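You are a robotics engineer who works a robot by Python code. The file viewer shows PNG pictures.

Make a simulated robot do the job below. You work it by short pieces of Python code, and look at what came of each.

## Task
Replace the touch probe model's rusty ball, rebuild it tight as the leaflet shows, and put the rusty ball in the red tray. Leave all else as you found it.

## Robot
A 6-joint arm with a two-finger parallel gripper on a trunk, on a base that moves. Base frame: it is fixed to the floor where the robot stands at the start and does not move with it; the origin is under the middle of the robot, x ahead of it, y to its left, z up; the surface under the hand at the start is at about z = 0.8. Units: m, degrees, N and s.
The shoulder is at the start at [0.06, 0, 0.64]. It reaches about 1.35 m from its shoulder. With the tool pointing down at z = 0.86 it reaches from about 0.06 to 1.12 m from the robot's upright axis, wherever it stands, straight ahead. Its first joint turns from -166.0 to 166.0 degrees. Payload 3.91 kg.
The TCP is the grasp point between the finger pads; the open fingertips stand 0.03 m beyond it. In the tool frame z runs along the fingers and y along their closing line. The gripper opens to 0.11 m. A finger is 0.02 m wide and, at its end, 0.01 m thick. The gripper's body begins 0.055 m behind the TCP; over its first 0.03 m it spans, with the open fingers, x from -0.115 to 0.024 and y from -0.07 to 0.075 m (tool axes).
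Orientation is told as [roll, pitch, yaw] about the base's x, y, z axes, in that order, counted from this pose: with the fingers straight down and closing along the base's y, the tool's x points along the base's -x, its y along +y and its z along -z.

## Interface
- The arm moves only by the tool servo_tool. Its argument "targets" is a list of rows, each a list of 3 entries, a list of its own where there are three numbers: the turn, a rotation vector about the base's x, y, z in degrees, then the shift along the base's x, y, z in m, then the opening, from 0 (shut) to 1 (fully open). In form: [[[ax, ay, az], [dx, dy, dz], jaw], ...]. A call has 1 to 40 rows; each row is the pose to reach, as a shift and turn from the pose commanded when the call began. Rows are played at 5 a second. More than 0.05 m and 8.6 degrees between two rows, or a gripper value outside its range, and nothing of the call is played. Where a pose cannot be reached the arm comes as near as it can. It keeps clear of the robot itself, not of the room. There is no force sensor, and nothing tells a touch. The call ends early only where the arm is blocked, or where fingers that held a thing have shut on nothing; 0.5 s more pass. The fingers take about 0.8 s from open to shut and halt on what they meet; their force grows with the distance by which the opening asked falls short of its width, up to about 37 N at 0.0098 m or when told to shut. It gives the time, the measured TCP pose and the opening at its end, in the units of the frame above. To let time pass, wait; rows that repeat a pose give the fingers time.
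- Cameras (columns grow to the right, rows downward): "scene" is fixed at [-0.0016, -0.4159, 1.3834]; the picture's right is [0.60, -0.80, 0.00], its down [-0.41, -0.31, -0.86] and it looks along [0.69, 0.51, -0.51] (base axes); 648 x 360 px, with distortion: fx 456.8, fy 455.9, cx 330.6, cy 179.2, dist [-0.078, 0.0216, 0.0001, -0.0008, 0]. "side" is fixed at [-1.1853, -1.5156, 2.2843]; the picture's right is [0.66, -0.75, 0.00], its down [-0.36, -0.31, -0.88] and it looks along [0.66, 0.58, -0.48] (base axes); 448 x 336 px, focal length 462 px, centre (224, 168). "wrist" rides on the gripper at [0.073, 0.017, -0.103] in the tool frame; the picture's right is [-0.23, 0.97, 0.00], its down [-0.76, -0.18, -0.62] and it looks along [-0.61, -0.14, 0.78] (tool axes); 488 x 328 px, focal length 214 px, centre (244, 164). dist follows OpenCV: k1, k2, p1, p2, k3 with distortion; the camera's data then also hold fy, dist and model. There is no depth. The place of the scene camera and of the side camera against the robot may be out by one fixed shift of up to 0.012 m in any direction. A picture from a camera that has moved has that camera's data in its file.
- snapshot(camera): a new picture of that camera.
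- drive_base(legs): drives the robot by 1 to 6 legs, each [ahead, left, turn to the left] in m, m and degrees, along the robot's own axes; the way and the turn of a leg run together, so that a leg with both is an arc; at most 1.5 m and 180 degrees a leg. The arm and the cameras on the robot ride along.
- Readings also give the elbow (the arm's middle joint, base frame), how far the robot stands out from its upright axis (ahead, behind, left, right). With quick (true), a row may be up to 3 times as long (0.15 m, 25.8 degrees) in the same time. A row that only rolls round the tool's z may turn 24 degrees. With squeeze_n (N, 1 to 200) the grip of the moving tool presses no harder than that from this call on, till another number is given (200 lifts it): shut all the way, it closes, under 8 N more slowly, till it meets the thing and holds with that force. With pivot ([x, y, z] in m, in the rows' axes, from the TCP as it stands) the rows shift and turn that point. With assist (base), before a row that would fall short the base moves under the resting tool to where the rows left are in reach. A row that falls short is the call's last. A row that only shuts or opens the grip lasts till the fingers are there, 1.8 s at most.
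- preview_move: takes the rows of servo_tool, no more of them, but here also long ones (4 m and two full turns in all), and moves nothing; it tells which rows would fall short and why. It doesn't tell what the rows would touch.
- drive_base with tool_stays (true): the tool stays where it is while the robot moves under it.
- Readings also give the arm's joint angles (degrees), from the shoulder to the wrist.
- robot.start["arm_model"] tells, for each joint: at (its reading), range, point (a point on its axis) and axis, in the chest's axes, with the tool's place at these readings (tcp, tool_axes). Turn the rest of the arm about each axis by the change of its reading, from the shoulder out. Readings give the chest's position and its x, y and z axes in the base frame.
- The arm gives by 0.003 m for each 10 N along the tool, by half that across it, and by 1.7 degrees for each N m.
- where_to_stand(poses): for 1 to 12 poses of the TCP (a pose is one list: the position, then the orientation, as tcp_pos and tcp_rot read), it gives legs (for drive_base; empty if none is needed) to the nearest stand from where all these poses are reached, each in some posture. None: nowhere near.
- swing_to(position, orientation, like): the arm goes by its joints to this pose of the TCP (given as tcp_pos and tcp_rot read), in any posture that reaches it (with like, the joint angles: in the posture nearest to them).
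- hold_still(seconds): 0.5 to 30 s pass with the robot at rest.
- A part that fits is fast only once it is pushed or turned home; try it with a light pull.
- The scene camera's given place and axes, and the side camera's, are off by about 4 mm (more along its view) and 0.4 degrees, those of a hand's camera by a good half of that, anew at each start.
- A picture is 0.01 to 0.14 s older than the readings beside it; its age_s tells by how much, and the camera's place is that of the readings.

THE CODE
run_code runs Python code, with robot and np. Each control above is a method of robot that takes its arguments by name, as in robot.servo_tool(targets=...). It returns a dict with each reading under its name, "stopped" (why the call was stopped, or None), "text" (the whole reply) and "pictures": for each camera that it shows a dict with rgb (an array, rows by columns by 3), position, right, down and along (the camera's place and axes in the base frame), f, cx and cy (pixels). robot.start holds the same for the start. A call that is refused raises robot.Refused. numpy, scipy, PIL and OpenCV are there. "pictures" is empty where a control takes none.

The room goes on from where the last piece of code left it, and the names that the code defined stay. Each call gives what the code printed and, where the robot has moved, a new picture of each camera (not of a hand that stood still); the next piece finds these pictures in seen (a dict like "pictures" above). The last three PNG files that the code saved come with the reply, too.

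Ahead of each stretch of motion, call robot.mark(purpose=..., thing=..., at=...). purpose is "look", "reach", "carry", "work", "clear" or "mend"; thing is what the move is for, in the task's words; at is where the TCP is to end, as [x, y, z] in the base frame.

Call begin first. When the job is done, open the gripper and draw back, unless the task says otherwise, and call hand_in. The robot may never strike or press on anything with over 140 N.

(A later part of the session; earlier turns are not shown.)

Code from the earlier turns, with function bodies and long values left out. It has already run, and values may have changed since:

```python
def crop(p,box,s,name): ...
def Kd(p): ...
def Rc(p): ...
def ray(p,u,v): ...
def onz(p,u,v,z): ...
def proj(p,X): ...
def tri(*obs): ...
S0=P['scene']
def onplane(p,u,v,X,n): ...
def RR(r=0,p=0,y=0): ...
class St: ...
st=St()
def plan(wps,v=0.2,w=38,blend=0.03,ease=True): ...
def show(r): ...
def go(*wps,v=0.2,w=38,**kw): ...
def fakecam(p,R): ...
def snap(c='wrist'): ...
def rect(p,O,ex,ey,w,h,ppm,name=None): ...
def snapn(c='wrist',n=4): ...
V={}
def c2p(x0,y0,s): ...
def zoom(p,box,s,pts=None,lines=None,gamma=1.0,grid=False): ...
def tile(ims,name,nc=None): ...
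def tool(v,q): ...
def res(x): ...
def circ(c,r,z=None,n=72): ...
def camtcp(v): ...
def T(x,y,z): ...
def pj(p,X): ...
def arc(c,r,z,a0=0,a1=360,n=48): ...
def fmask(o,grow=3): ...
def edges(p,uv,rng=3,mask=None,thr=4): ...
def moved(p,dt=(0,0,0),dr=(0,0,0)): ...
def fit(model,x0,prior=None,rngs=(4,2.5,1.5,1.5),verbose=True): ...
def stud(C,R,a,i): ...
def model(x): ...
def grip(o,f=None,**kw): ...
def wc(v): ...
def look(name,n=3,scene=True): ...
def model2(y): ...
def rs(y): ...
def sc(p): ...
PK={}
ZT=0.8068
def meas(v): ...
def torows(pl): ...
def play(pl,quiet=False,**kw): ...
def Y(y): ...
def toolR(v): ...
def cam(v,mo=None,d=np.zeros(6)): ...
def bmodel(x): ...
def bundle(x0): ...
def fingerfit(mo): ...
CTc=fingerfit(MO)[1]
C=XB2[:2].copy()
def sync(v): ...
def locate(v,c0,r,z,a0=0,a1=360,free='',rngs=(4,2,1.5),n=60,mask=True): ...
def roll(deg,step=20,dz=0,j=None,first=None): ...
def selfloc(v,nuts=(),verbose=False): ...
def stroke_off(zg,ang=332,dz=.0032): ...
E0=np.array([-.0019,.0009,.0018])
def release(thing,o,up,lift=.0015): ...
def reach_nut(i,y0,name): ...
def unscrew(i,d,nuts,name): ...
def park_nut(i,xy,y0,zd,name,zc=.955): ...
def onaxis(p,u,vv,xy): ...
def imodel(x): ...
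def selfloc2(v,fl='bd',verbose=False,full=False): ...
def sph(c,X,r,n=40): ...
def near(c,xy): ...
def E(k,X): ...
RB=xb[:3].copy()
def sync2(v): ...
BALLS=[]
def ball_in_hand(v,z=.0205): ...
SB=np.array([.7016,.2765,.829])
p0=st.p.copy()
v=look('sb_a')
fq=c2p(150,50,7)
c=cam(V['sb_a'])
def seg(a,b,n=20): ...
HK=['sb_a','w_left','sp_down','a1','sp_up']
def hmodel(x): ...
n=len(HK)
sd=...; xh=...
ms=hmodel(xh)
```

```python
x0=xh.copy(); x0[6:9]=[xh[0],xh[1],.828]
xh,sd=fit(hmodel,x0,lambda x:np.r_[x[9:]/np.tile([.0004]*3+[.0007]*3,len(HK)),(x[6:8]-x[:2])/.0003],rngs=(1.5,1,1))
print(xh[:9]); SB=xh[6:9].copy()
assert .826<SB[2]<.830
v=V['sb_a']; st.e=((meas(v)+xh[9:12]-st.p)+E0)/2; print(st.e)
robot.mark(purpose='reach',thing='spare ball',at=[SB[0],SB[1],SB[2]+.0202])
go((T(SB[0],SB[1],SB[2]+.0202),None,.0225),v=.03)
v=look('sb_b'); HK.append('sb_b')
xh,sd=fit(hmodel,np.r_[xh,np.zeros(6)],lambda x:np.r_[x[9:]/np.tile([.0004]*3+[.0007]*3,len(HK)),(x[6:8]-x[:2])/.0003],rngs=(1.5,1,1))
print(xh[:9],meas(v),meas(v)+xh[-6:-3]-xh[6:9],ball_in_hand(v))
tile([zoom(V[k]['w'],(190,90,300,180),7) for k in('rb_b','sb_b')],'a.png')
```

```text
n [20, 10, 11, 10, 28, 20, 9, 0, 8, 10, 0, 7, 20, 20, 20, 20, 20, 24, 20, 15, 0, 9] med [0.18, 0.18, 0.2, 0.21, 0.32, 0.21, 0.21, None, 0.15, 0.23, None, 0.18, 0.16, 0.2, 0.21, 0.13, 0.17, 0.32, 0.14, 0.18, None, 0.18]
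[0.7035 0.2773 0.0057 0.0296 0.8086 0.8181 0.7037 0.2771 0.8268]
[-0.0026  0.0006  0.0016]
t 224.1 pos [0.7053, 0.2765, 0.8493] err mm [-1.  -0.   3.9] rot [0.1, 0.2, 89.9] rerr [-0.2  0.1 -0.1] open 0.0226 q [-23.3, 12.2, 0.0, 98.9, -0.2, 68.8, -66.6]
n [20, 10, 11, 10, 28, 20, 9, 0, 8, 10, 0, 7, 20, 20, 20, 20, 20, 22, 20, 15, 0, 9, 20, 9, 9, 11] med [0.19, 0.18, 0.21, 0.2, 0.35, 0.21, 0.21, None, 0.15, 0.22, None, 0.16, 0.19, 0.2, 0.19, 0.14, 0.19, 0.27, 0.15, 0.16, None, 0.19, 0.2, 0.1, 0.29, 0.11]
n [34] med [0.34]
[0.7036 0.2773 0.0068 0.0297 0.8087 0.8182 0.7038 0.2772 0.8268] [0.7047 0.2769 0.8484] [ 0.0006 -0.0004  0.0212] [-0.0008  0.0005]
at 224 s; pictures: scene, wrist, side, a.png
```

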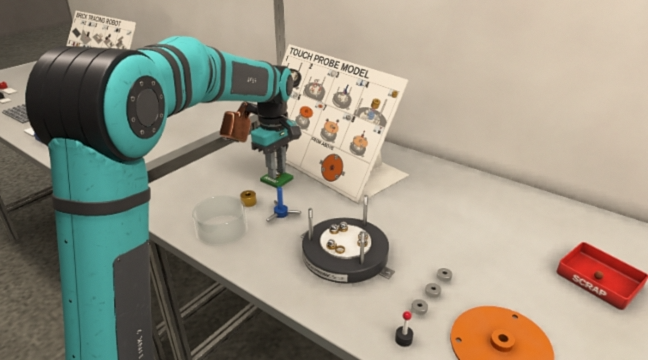

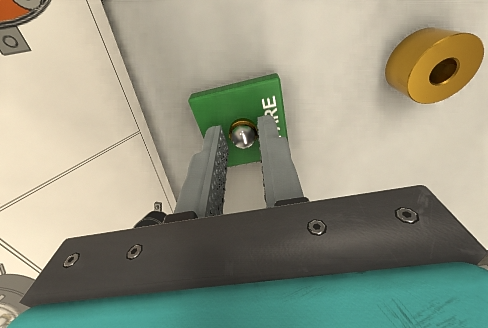

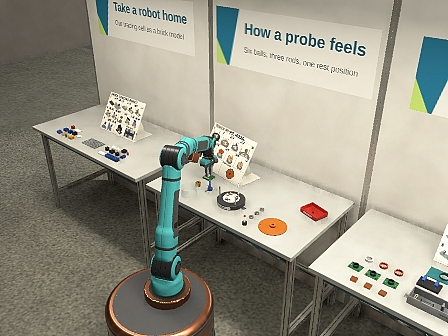

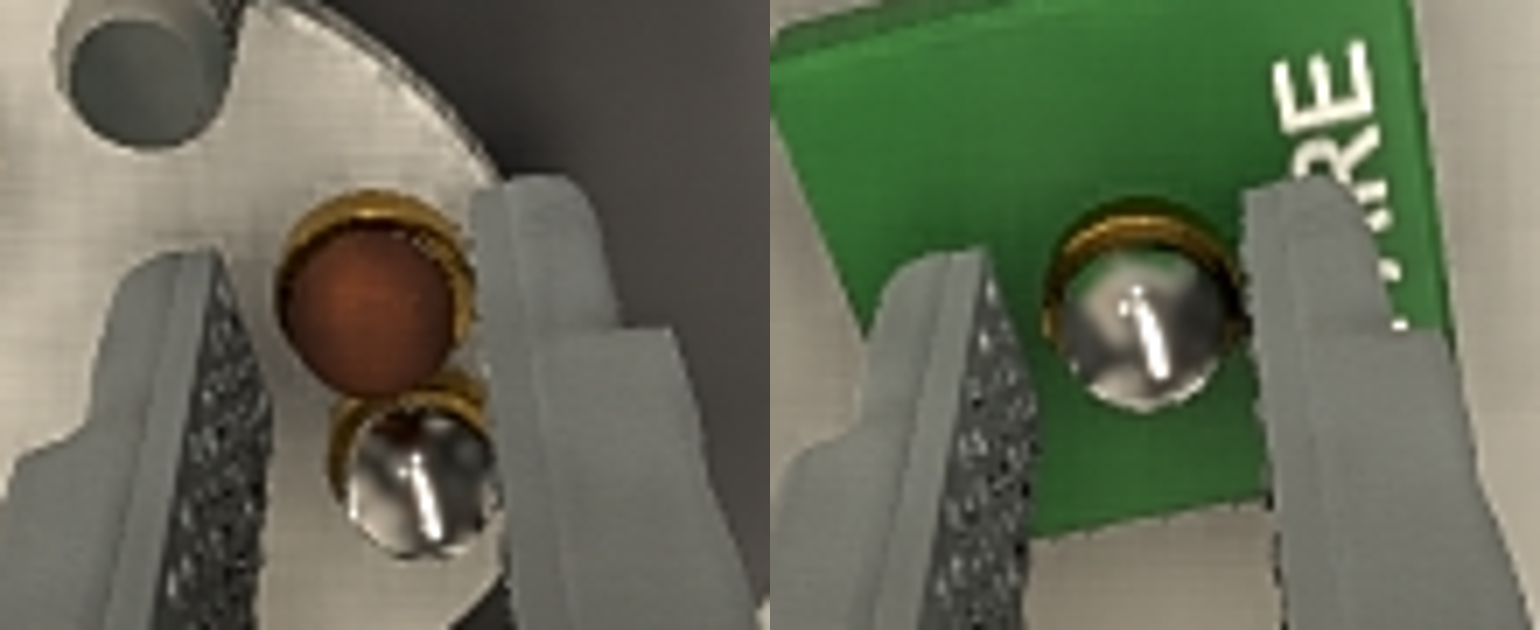

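```python
p=st.p+[-.0006,.0004,-.0001]
play([(p,st.R,st.j),(p,st.R,0)],squeeze_n=10)
v=look('sb_g'); print(meas(v),ball_in_hand(v))
assert .0138<v['o']<.017
robot.mark(purpose='carry',thing='spare ball',at=[RB[0],RB[1],0.8715])
go((p+[0,0,.014],None,None,.025))
v=look('sb_up'); print(meas(v),ball_in_hand(v))
tile([zoom(V[k]['w'],(200,95,290,175),7) for k in('rb_up','sb_g','sb_up')],'a.png')
```

```text
t 225.2 pos [0.7041, 0.278, 0.8482] err mm [-1.6  1.1  2.9] rot [0.0, 0.2, 89.9] rerr [-0.2  0.  -0.1] open 0.0147 q [-23.5, 12.2, 0.0, 98.8, -0.2, 68.9, -66.3]
n [24] med [0.26]
[0.7041 0.2778 0.8481] [ 0.0008 -0.0002]
t 226.4 pos [0.7051, 0.2782, 0.8609] err mm [-0.6  1.3  1.6] rot [0.0, 0.2, 89.9] rerr [-0.2  0.  -0.1] open 0.0147 q [-23.4, 11.9, 0.0, 97.8, -0.3, 70.2, -66.4]
n [21] med [0.3]
[0.7052 0.278  0.8614] [ 0.0012 -0.0005]
at 226 s; pictures: scene, wrist, side, a.png
```

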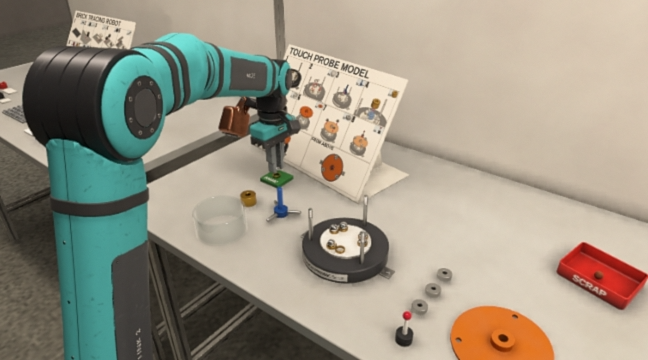

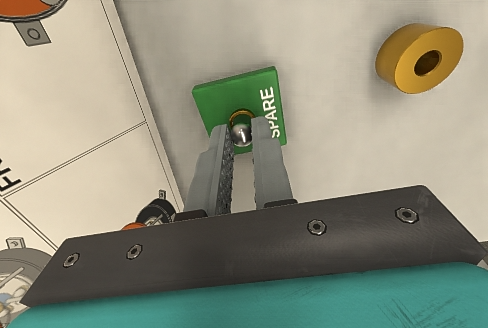

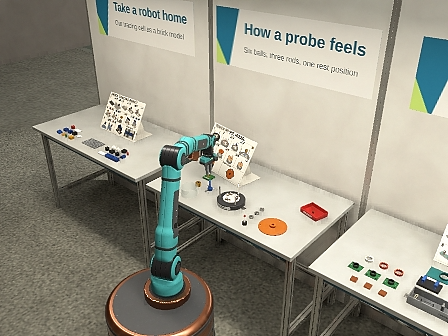

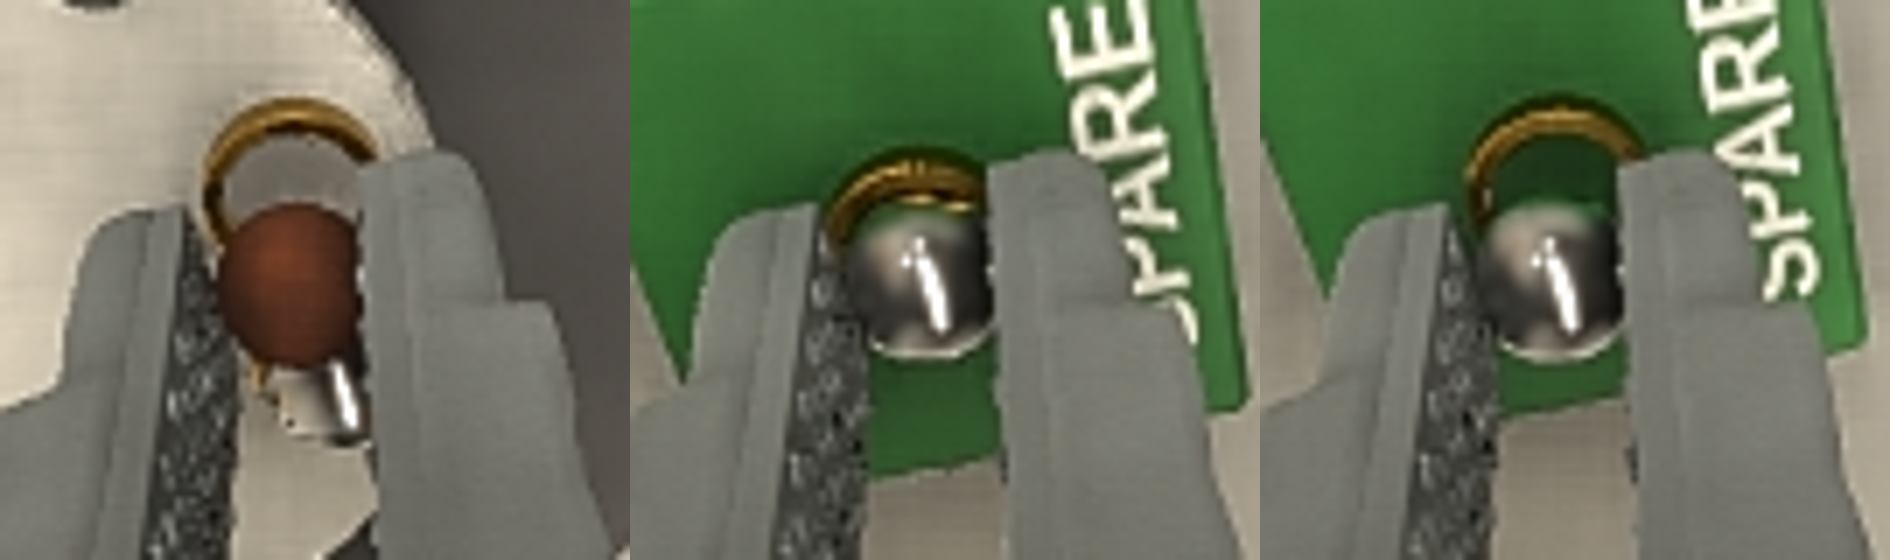

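```python
st.e=E0.copy(); p0=st.p.copy()
go((np.r_[p0[:2],.90],None,None,.1),(T(.675,.235,.958),None,None,.16),(T(RB[0],RB[1]+.0004,.958),None,None,.18),(T(RB[0],RB[1]+.0004,.91),None,None,.09),(T(RB[0],RB[1]+.0004,.882),None,None,.045))
v=look('sb_h'); print(meas(v),selfloc2(v),v['ps']-RB)
tile([zoom(V[k]['w'],(200,95,290,175),7) for k in('rb_up','sb_up','sb_h')],'a.png')
```

```text
t 231.5 pos [0.5431, -0.0342, 0.8822] err mm [-1.5 -0.7  2. ] rot [0.0, 0.1, 89.8] rerr [-0.1  0.  -0.2] open 0.0147 q [4.1, -9.0, 0.0, 119.1, 0.0, 69.9, -94.0]
[ 0.5432 -0.034   0.882 ] [ 0.5438 -0.0336  0.882 ] [ 0.001  -0.0006  0.0317]
at 232 s; pictures: scene, wrist, side, a.png
```

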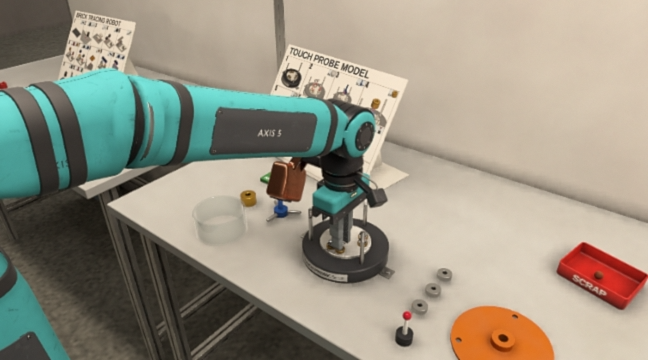

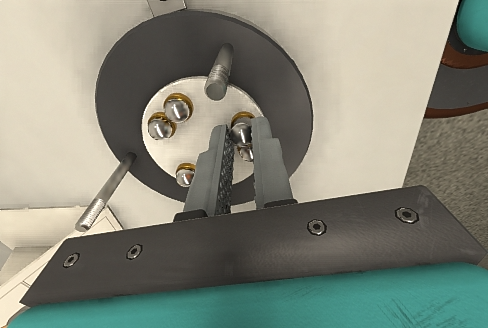

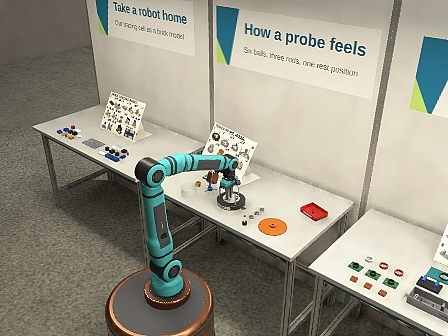

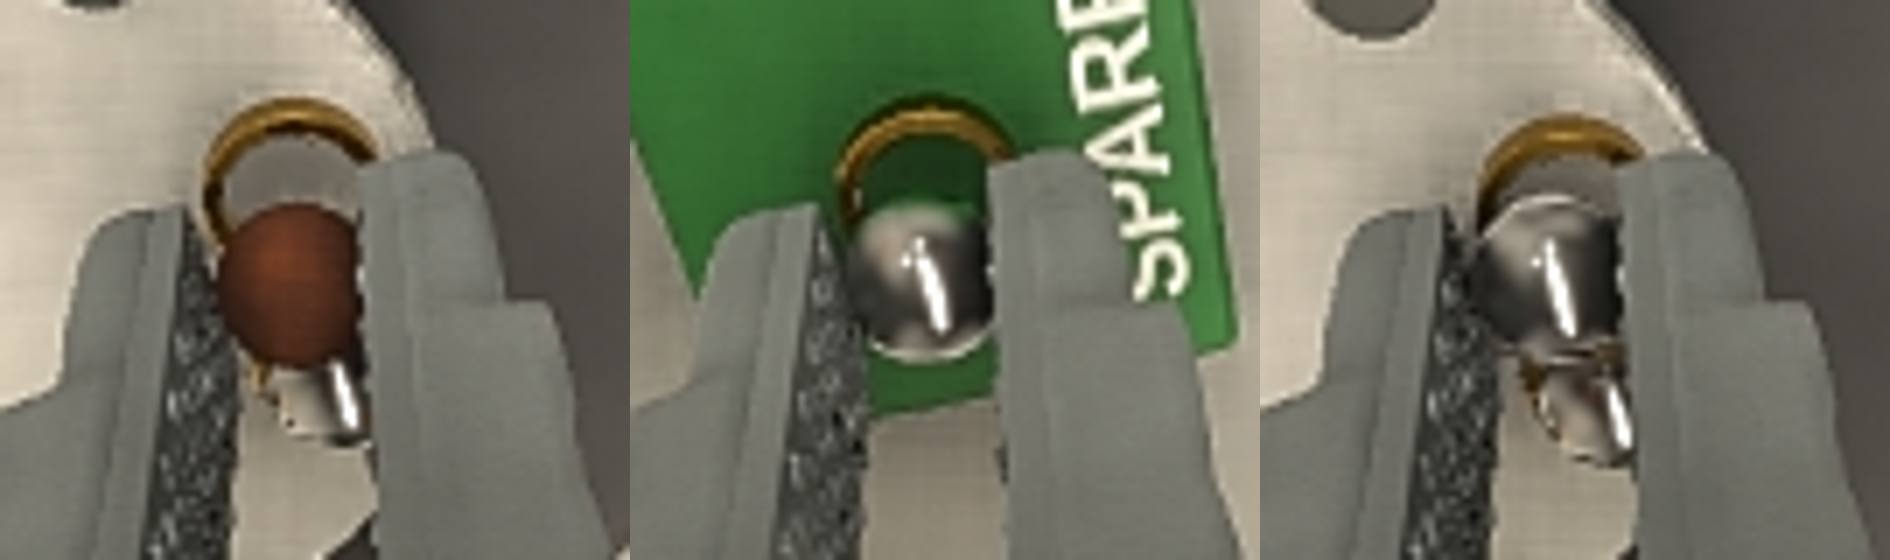

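```python
sync2(v); st.e=st.e*.7+E0*.3
go((T(RB[0],RB[1]+.0007,.8718),None,None),v=.02)
v=look('sb_d'); print(meas(v),selfloc2(v),v['ps']-RB)
tile([zoom(V[k]['w'],(200,95,290,175),7) for k in('rb_g','sb_d')],'a.png')
```

```text
t 232.9 pos [0.5425, -0.0327, 0.8727] err mm [-1.4 -0.1  2.7] rot [0.0, 0.1, 89.8] rerr [-0.1  0.  -0.2] open 0.0147 q [3.8, -8.9, 0.0, 120.0, 0.0, 68.8, -93.8]
[ 0.5421 -0.0324  0.8733] [ 0.5428 -0.0317  0.8723] [0.     0.0014 0.022 ]
at 233 s; pictures: scene, wrist, side, a.png
```

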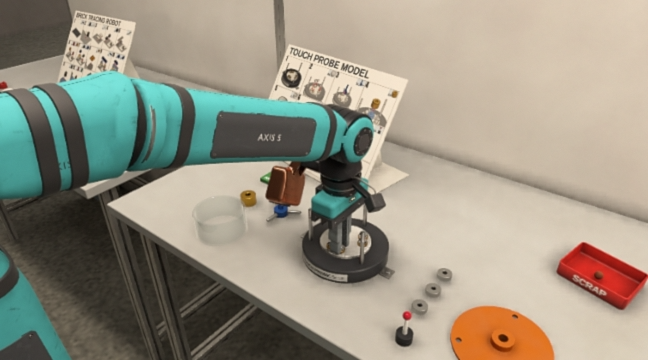

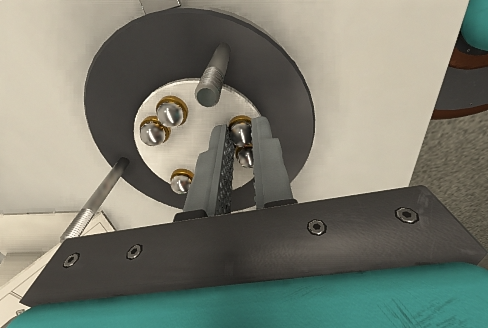

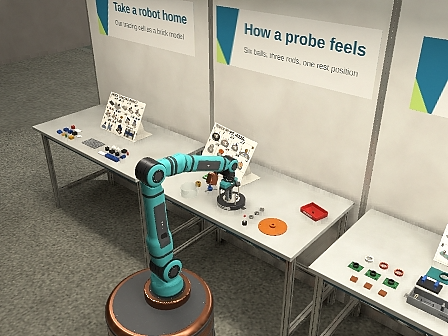

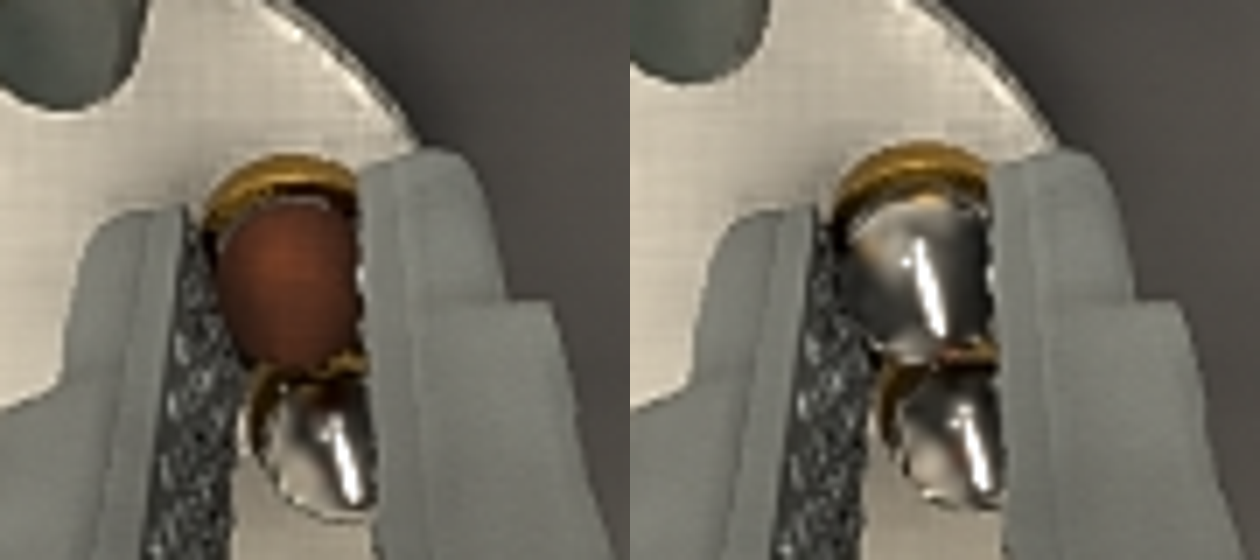

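```python
robot.mark(purpose='clear',thing='spare ball',at=[RB[0],RB[1],0.955])
p=st.p+[0,-.0003,-.0003]
play([(p,st.R,st.j),(p,st.R,.025/.11)],quiet=True)
v=look('sb_rel'); selfloc2(v)
go((p+[0,0,.015],None,None,.04),(np.r_[p[:2],.953],None,None,.12))
v=look('sb_out'); selfloc2(v)
tile([zoom(V[k]['w'],b,s,lines=[pj(V[k]['cc'],sph(V[k]['cc'],[*q,RB[2]],.008)) for q in BALLS]) for k,b,s in(('sb_rel',(130,70,290,200),5.5),('sb_out',(160,30,280,130),7.3))],'a.png')
zoom(v['s'],(310,210,385,275),13,gamma=.85).save('b.png')
```

```text
t 235.4 pos [0.5429, -0.034, 0.9535] err mm [-1.  -1.1  0.5] rot [0.1, 0.1, 89.9] rerr [-0.1  0.1 -0.1] open 0.0246 q [4.0, -10.5, 0.0, 112.8, 0.0, 77.7, -93.9]
at 235 s; pictures: scene, wrist, side, a.png, b.png
```

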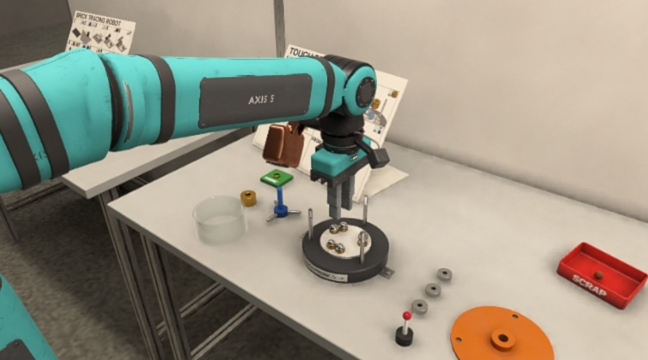

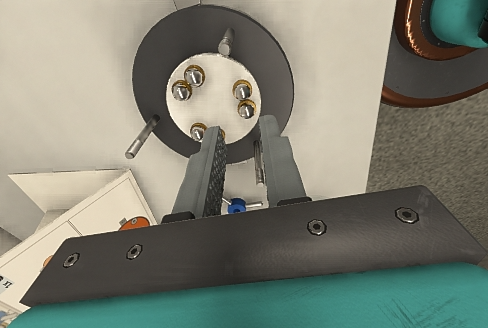

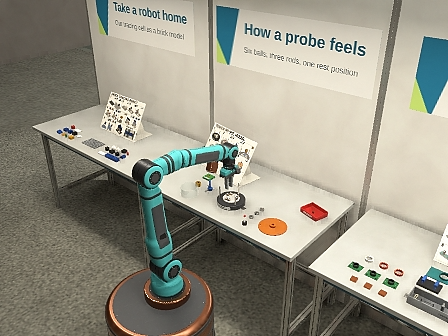

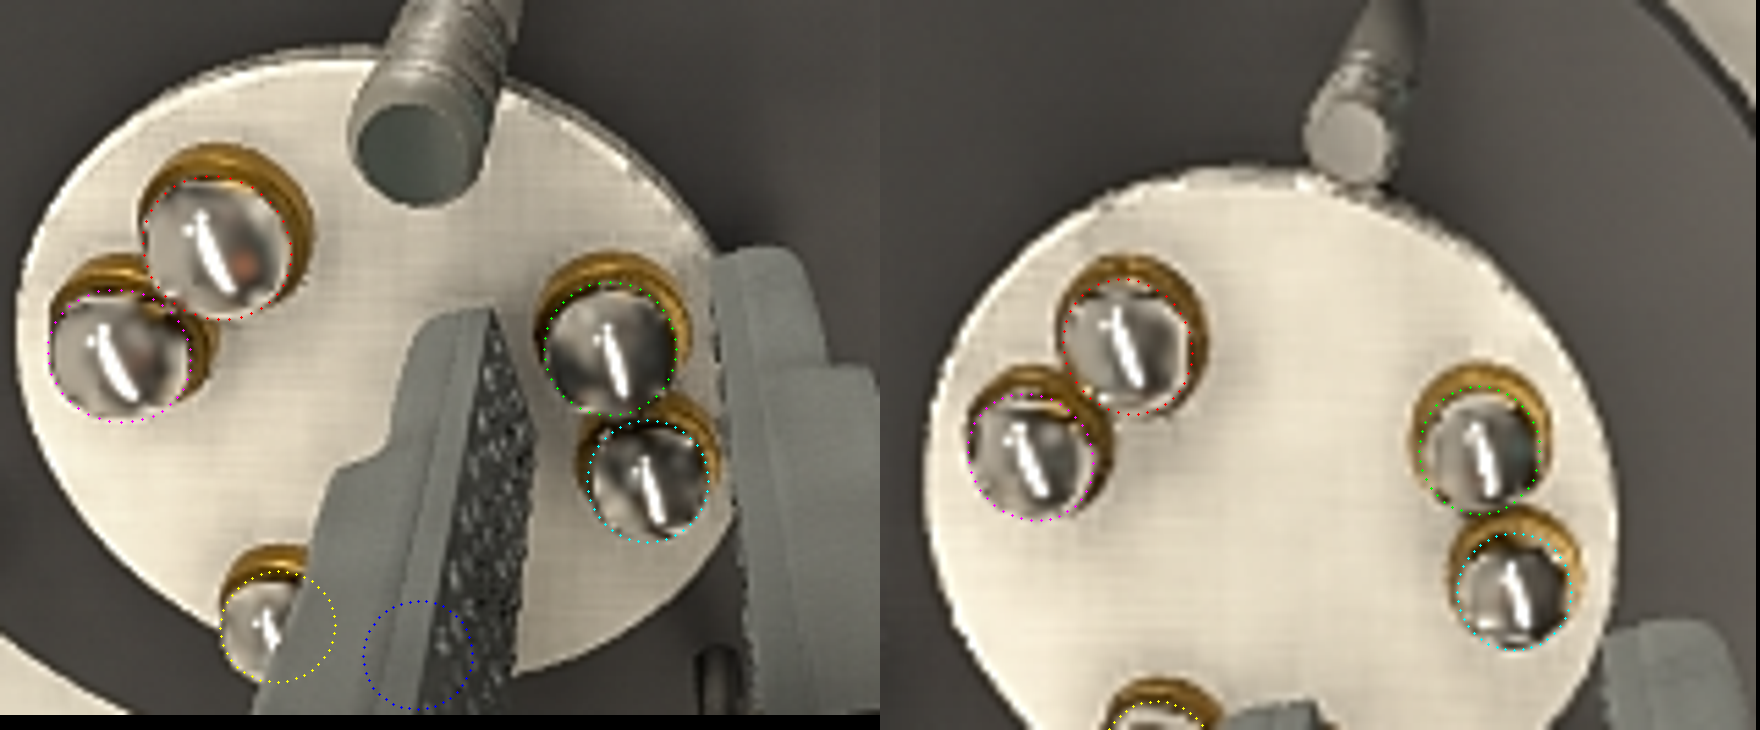

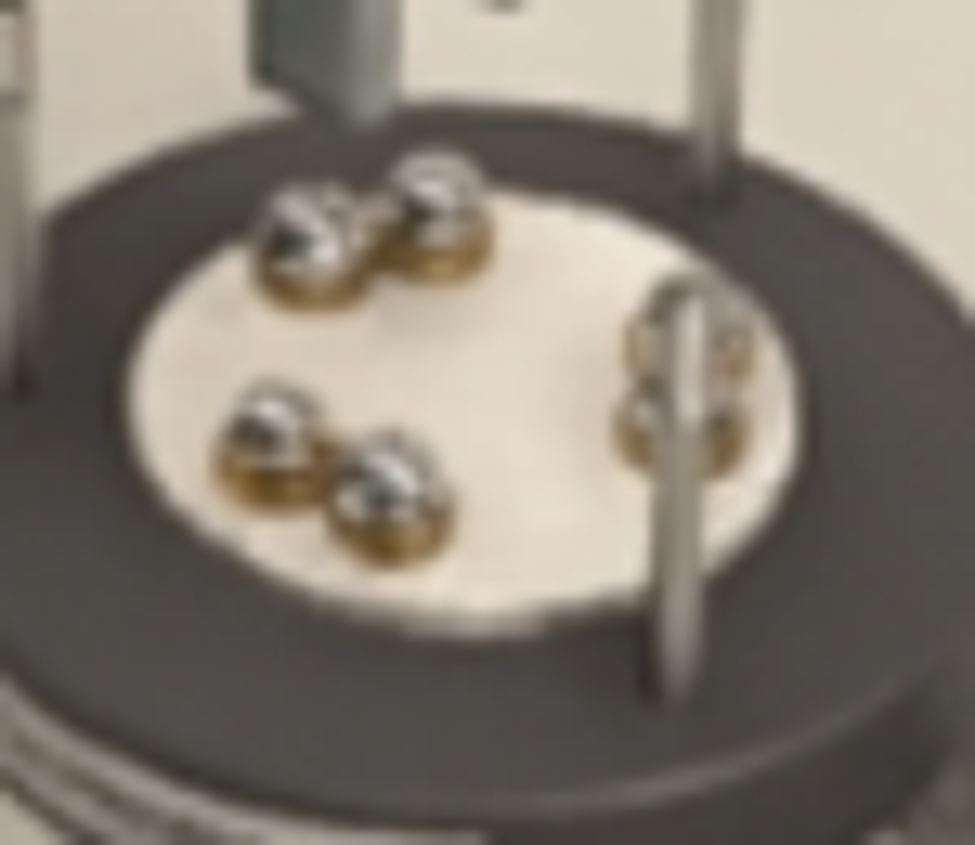

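```python
st.e=E0.copy(); q=PK['sp']
robot.mark(purpose='reach',thing='rod carrier',at=list(q))
go((T(q[0]-.003,q[1]-.015,.953),Y(12),None),(T(*q[:2],.91),Y(0),None,.1),(T(*q),None,None,.06),w=41)
v=look('sp2_b'); print(meas(v))
def inhand(v,r,zt,x0=(0,0),a0=0,a1=360,rngs=(4,2,1.2),n=60):
    x,_=fit(lambda x:[(v['c'],pj(CTc,arc(x,r,zt,a0,a1,n)),v['m'])],x0,rngs=rngs,verbose=False); return x
for k in('sp_b','sp_g','sp_down','sp2_b'): print(k,inhand(V[k],.0159,.8979-.8632),inhand(V[k],.0059,.8979-.9161,a0=95,a1=265))
tile([zoom(V[k]['w'],(170,30,320,200),5) for k in('sp_down','sp2_b')],'a.png')
```

```text
t 239.4 pos [0.5994, 0.1726, 0.8549] err mm [-2.6  2.5  0.7] rot [-0.1, 0.1, 0.1] rerr [-0.1  0.1  0.1] open 0.0246 q [-17.8, -0.4, 0.0, 113.3, -0.1, 67.1, 17.8]
[0.5991 0.1735 0.8551]
sp_b [0.0006 0.0006] [-0.0003 -0.0011]
sp_g [-0.     -0.0014] [-0.0016 -0.0012]
sp_down [ 0.0002 -0.0012] [-0.0011 -0.0003]
sp2_b [-0.0022 -0.002 ] [-0.0019 -0.0022]
at 239 s; pictures: scene, wrist, side, a.png
```

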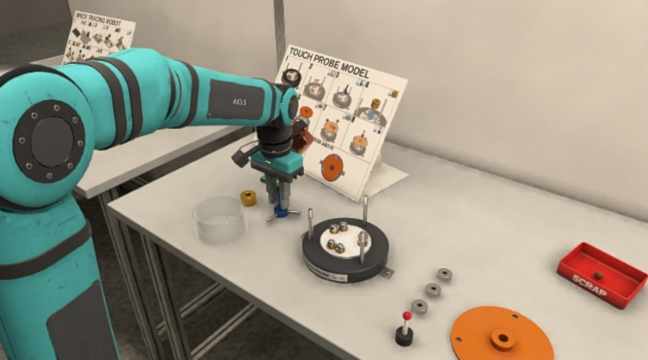

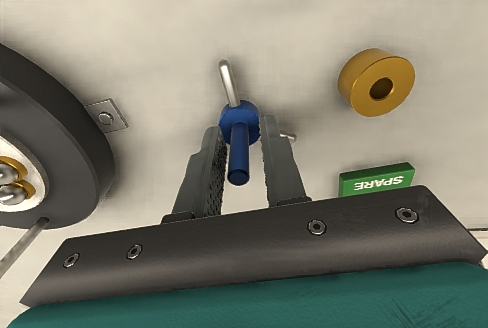

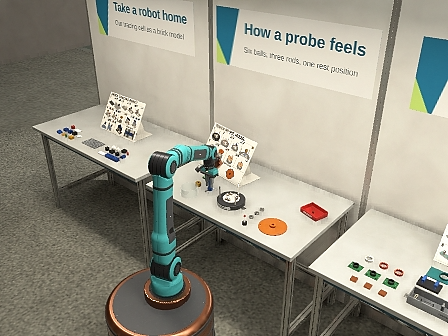

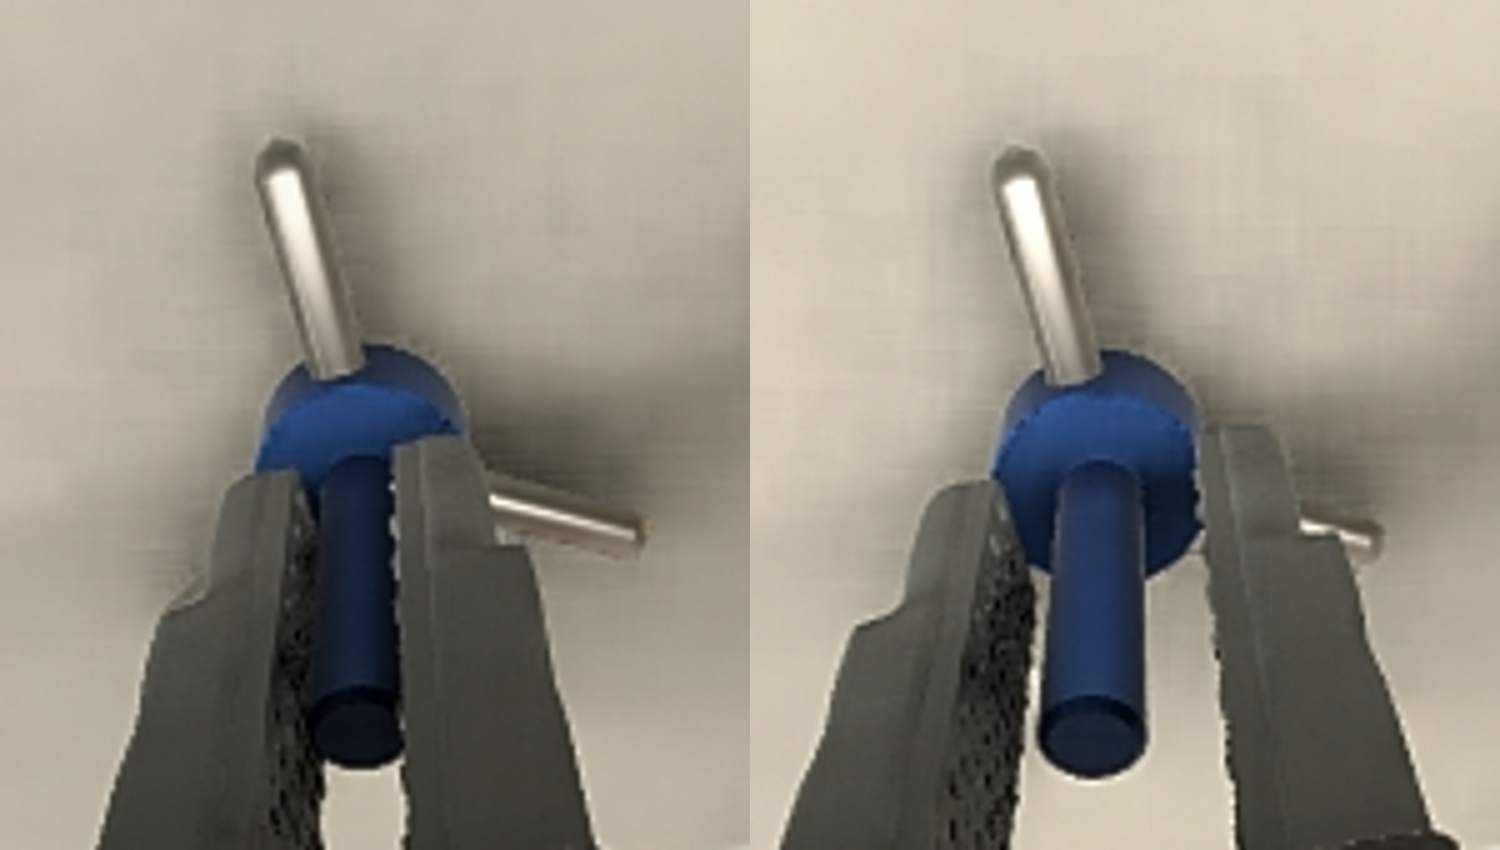

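```python
p=st.p+[.0006,-.0016,.0005]
play([(p,st.R,.018/.11),(p,st.R,.018/.11),(p,st.R,0)],squeeze_n=15)
v=look('sp2_g'); print(meas(v))
assert .009<v['o']<.014
robot.mark(purpose='carry',thing='rod carrier',at=[*C,0.898])
st.e=E0.copy()
go((p+[0,0,.012],None,None,.04),(np.r_[p[:2],.945],None,None,.15),(T(.596,.14,.977),None,None),(T(.575,-.0224,.977),None,None,.17),(T(.575,-.0224,.935),None,None,.09),(T(.575,-.0224,.910),None,None,.045))
v=look('sp2_h'); print(meas(v),selfloc2(v))
tile([zoom(V[k]['w'],(170,30,320,200),4.2) for k in('sp_g','sp2_g','sp2_h')],'a.png')
```

```text
t 240.6 pos [0.5997, 0.1695, 0.8546] err mm [-2.9  1.  -0.1] rot [-0.1, 0.2, 0.1] rerr [-0.1  0.2  0.1] open 0.0116 q [-17.5, -0.4, 0.0, 113.3, -0.1, 67.1, 17.4]
[0.5998 0.1695 0.8548]
t 244.4 pos [0.5751, -0.0233, 0.9111] err mm [-1.8  0.   2.9] rot [-0.1, 0.2, 0.1] rerr [-0.1  0.2  0.1] open 0.0115 q [2.6, -6.6, 0.0, 113.7, -0.1, 73.0, -2.7]
[ 0.5753 -0.0239  0.9116] [ 0.5755 -0.023   0.9112]
at 244 s; pictures: scene, wrist, side, a.png
```

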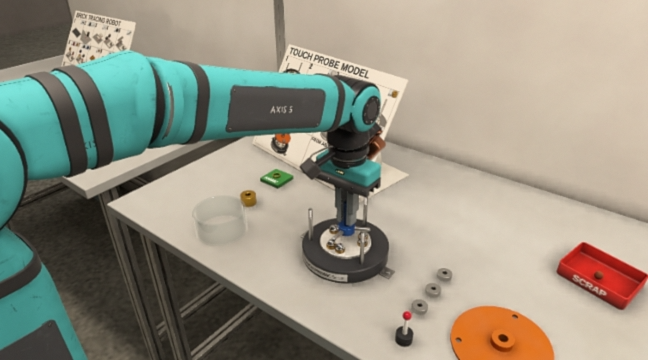

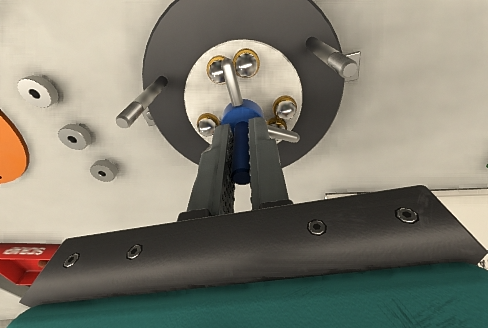

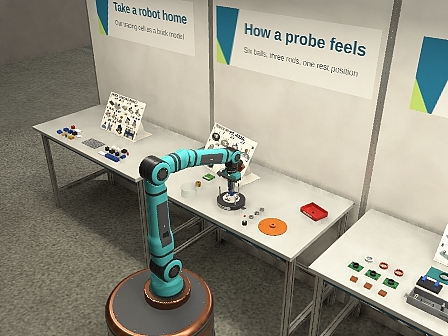

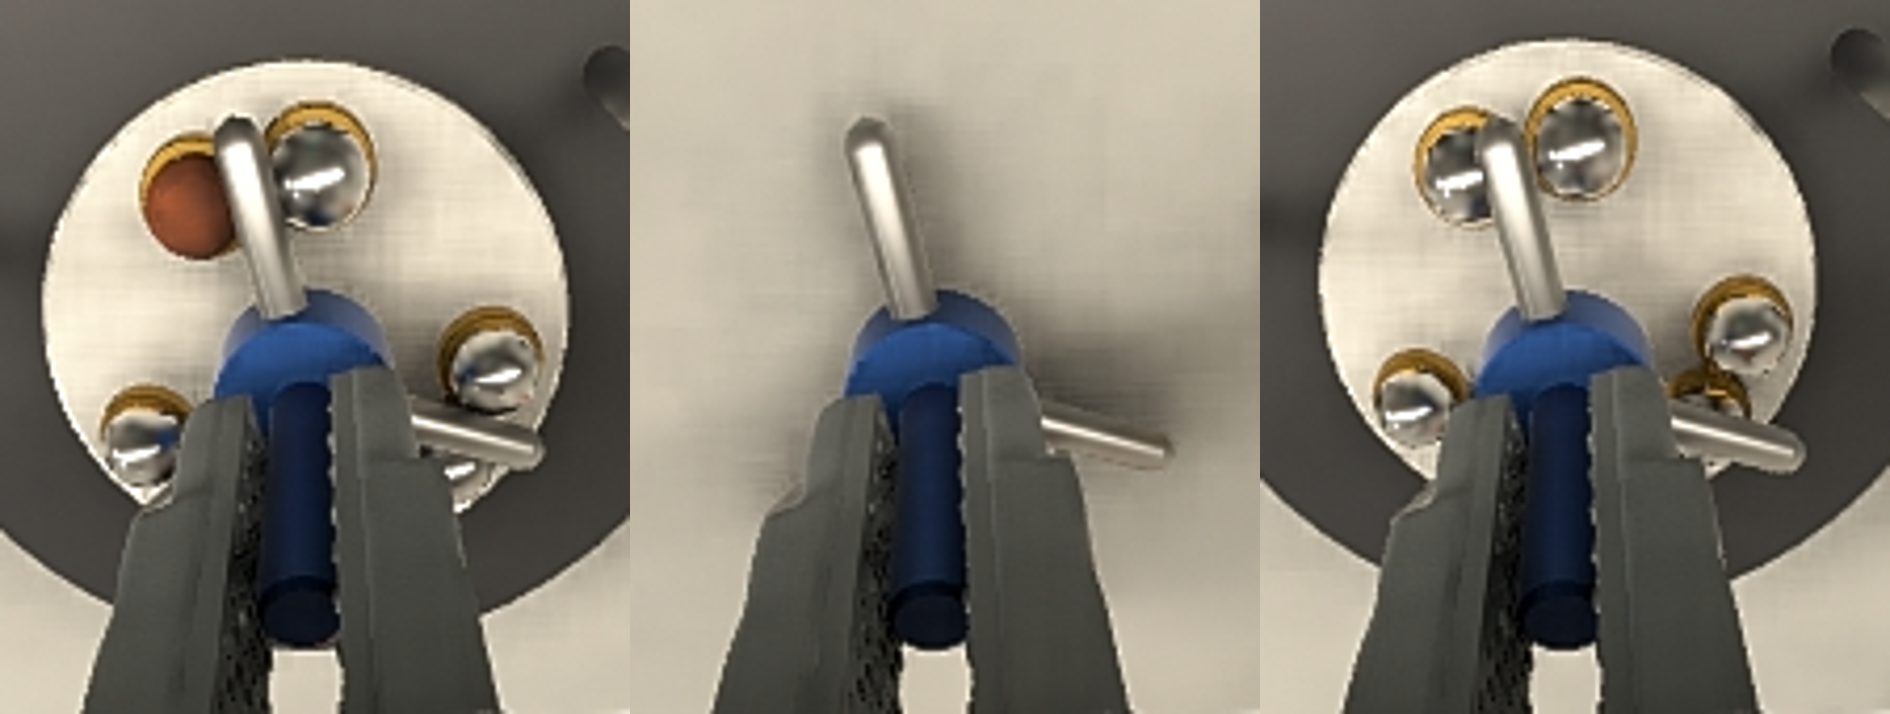

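```python
sync2(v); st.e=st.e*.7+E0*.3
go((T(.575,-.0224,.8978),Y(-.25),None),v=.018)
v=look('sp2_d'); print(meas(v),selfloc2(v))
tile([zoom(V[k]['w'],(170,30,320,200),5) for k in('sp_g','sp2_d')],'a.png')
```

```text
t 245.9 pos [0.5756, -0.0219, 0.8996] err mm [-0.9  1.   4.5] rot [0.3, -0.2, -0.4] rerr [ 0.3  -0.2  -0.15] open 0.0115 q [2.6, -6.6, 0.0, 114.9, 0.2, 71.4, -2.3]
[ 0.5751 -0.0222  0.8992] [ 0.5747 -0.0221  0.8989]
at 246 s; pictures: scene, wrist, side, a.png
```

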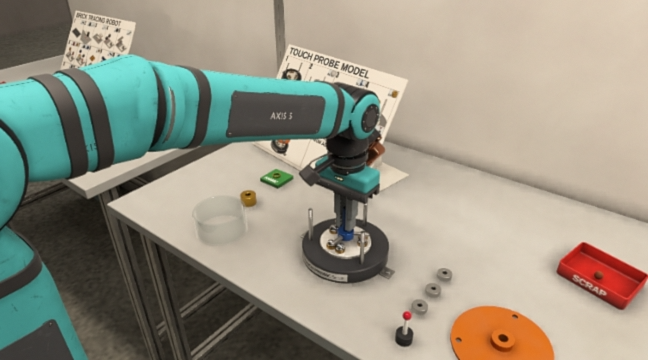

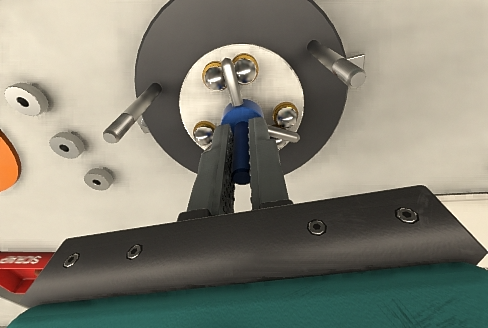

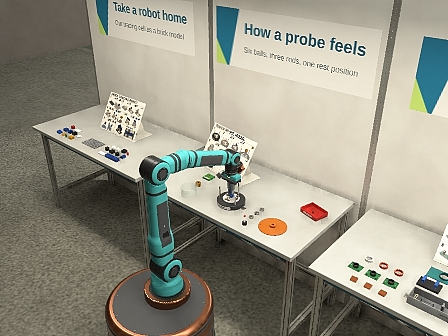

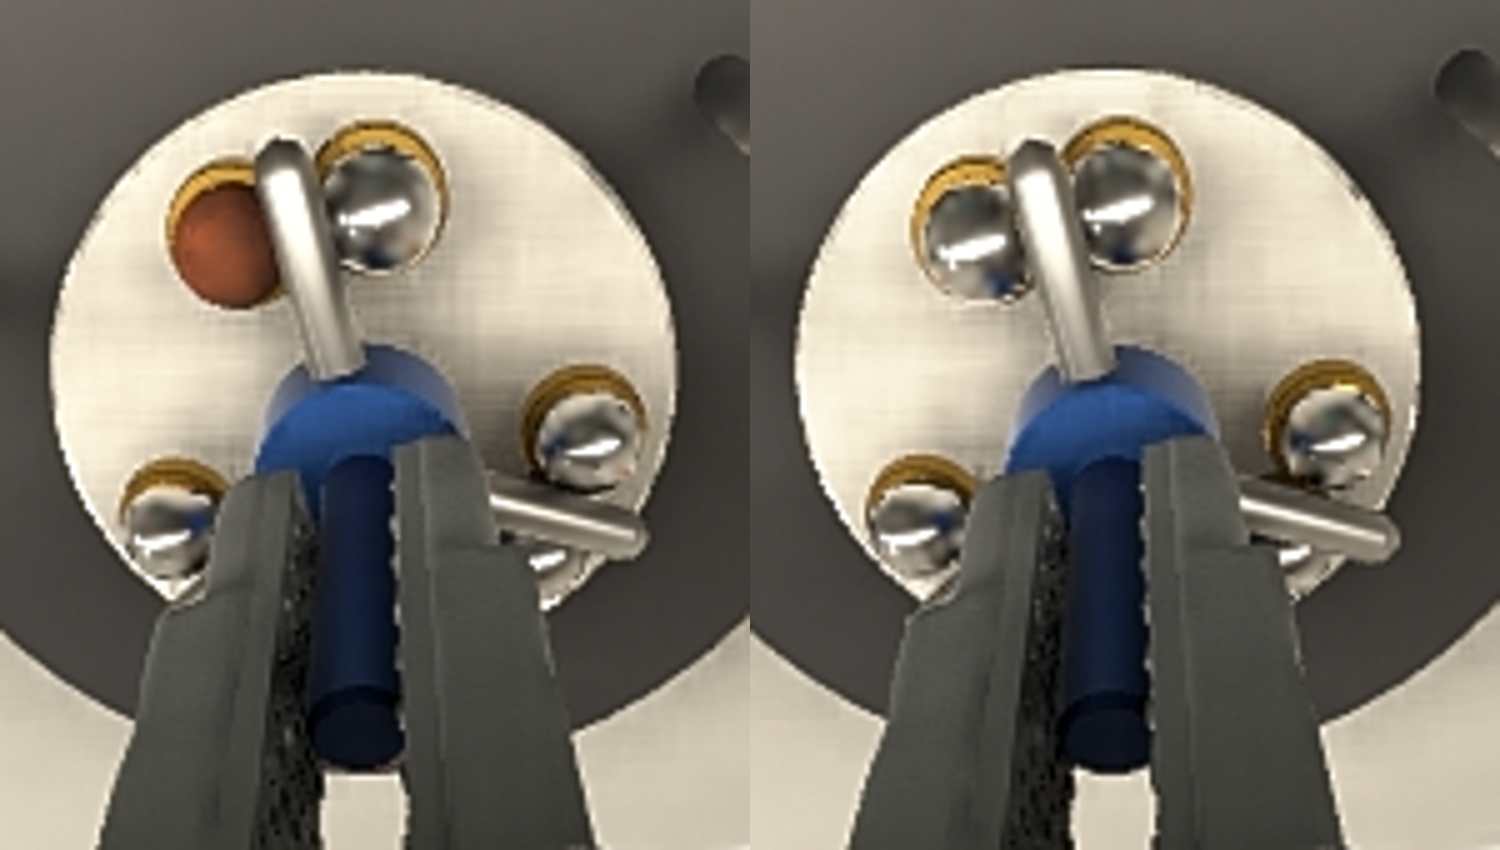

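```python
robot.mark(purpose='clear',thing='rod carrier',at=[*C,0.955])
grip(.026)
v=look('sp2_r'); print(meas(v),selfloc2(v))
def wloc(v,c0,r,z,a0=0,a1=360,rngs=(3,2,1.2),n=60):
    x,_=fit(lambda x:[(v['c'],pj(v['cc'],arc(x,r,z,a0,a1,n)),v['m'])],c0,rngs=rngs,verbose=False); return x
for k in('sp_b','sp2_r'): print(k,wloc(V[k],C,.0159,.8632),wloc(V[k],C,.0059,.9161,-85,85))
tile([zoom(V[k]['w'],(170,30,320,200),5.5,lines=[pj(V[k]['cc'],arc(C,.0059,.9161,n=20))]) for k in('sp_b','sp2_r')],'a.png')
```

```text
t 246.5 pos [0.5751, -0.0218, 0.8995] err mm [-1.4  1.1  4.4] rot [0.3, -0.1, -0.4] rerr [ 0.3  -0.1  -0.15] open 0.0266 q [2.6, -6.6, 0.0, 115.0, 0.2, 71.4, -2.3]
[ 0.5746 -0.0221  0.8991] [ 0.5742 -0.0218  0.8987]
sp_b [ 0.5758 -0.0225] [ 0.5751 -0.0225]
sp2_r [ 0.5758 -0.0225] [ 0.5759 -0.0237]
at 247 s; pictures: scene, wrist, side, a.png
```

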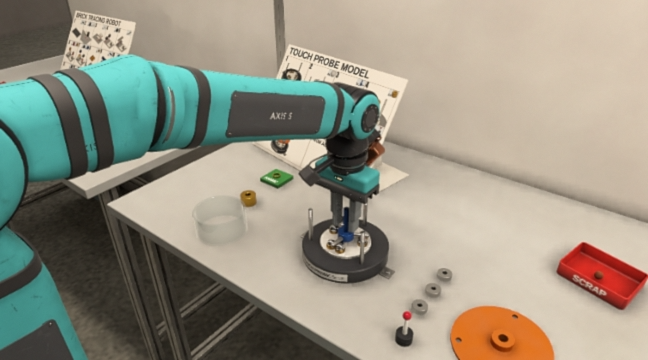

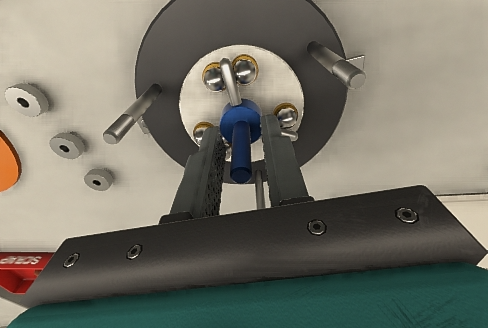

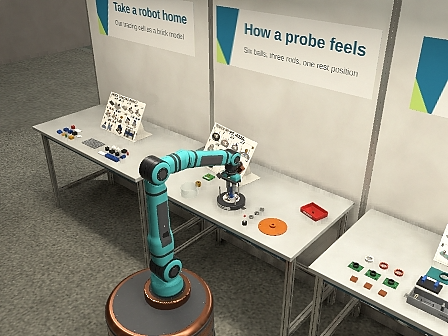

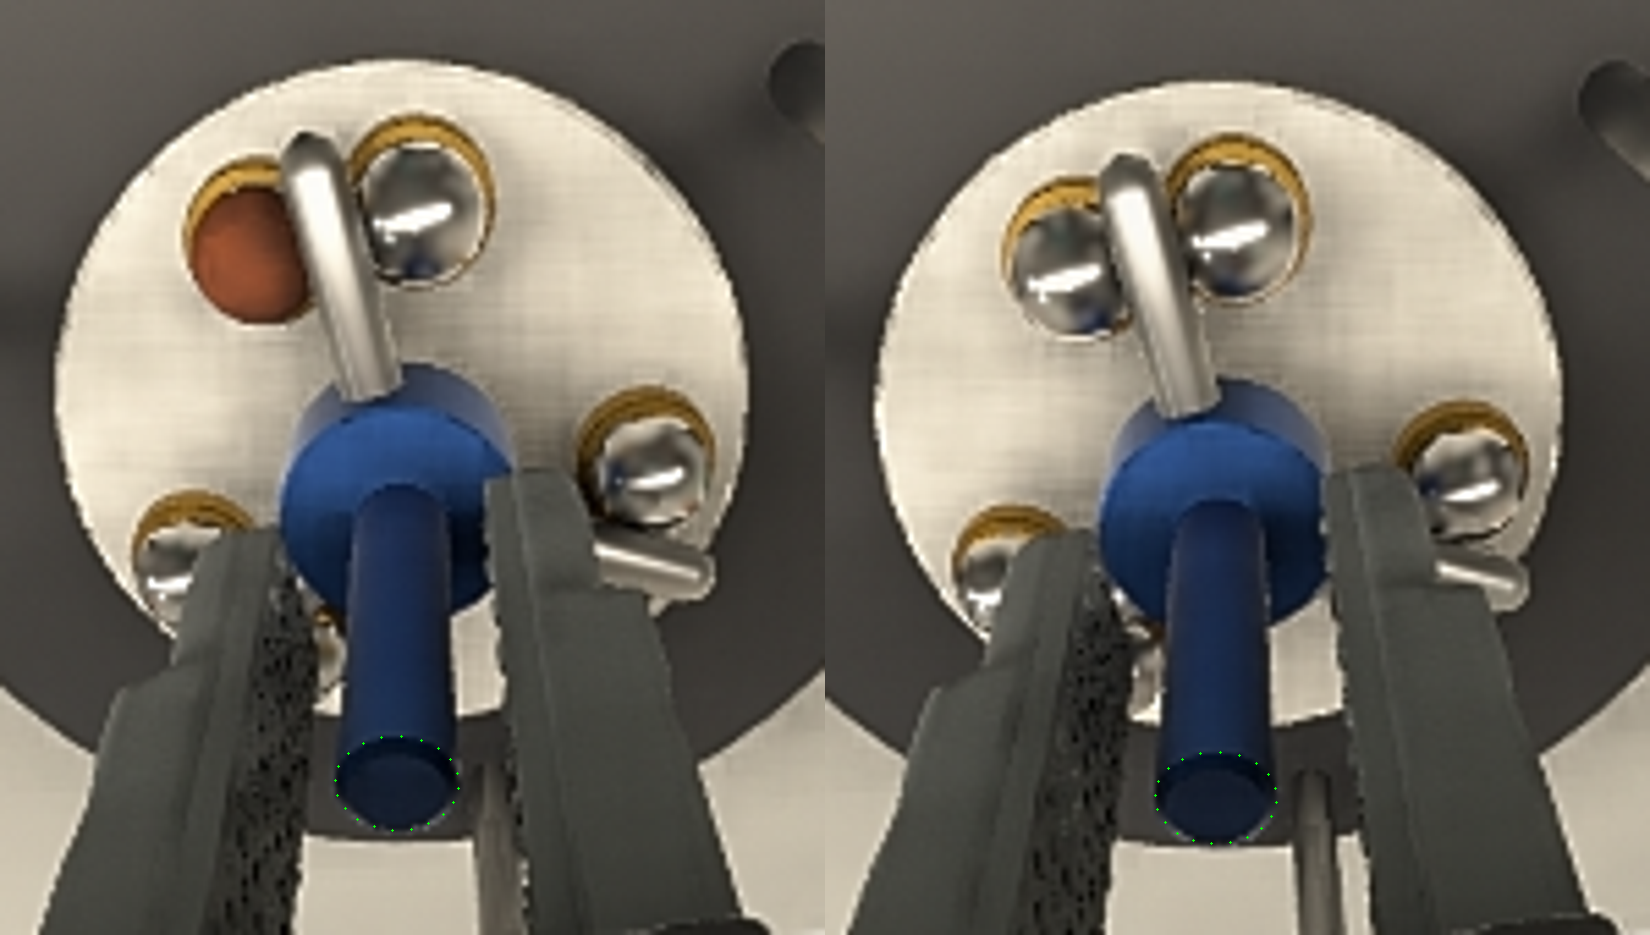

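```python
st.e=E0.copy(); q=PK['w']; p0=st.p.copy()
go((np.r_[p0[:2],.954],None,None,.09),quiet=True)
robot.mark(purpose='reach',thing='brass weight',at=list(q))
st.e=E0+[0,.001,0]
go((T(.582,.10,.956),Y(0),.04),(T(q[0],q[1]-.004,.90),None,.05),(T(*q[:2],.87),None,None,.1),(T(*q),None,None,.06))
v=look('w2_b'); print(meas(v))
ZW=.8903-.888
for k in('w_g','w_up','w_down','w2_b'): print(k,inhand(V[k],.0179,ZW),inhand(V[k],.0068,ZW))
tile([zoom(V[k]['w'],(180,80,310,200),6) for k in('w_down','w2_b')],'a.png')
```

```text
t 251.3 pos [0.59, 0.2606, 0.8317] err mm [-1.8  1.2  1. ] rot [0.1, 0.0, 0.1] rerr [0.1 0.  0.1] open 0.0485 q [-26.2, 2.5, 0.0, 112.6, 0.1, 64.7, 26.1]
[0.5896 0.2607 0.8325]
w_g [-0.0001  0.0002] [-0.0002  0.0003]
w_up [0.0001 0.0002] [-0.0007  0.0005]
w_down [-0.      0.0001] [-0.0009  0.0002]
w2_b [0.0003 0.0003] [-0.      0.0006]
at 251 s; pictures: scene, wrist, side, a.png
```

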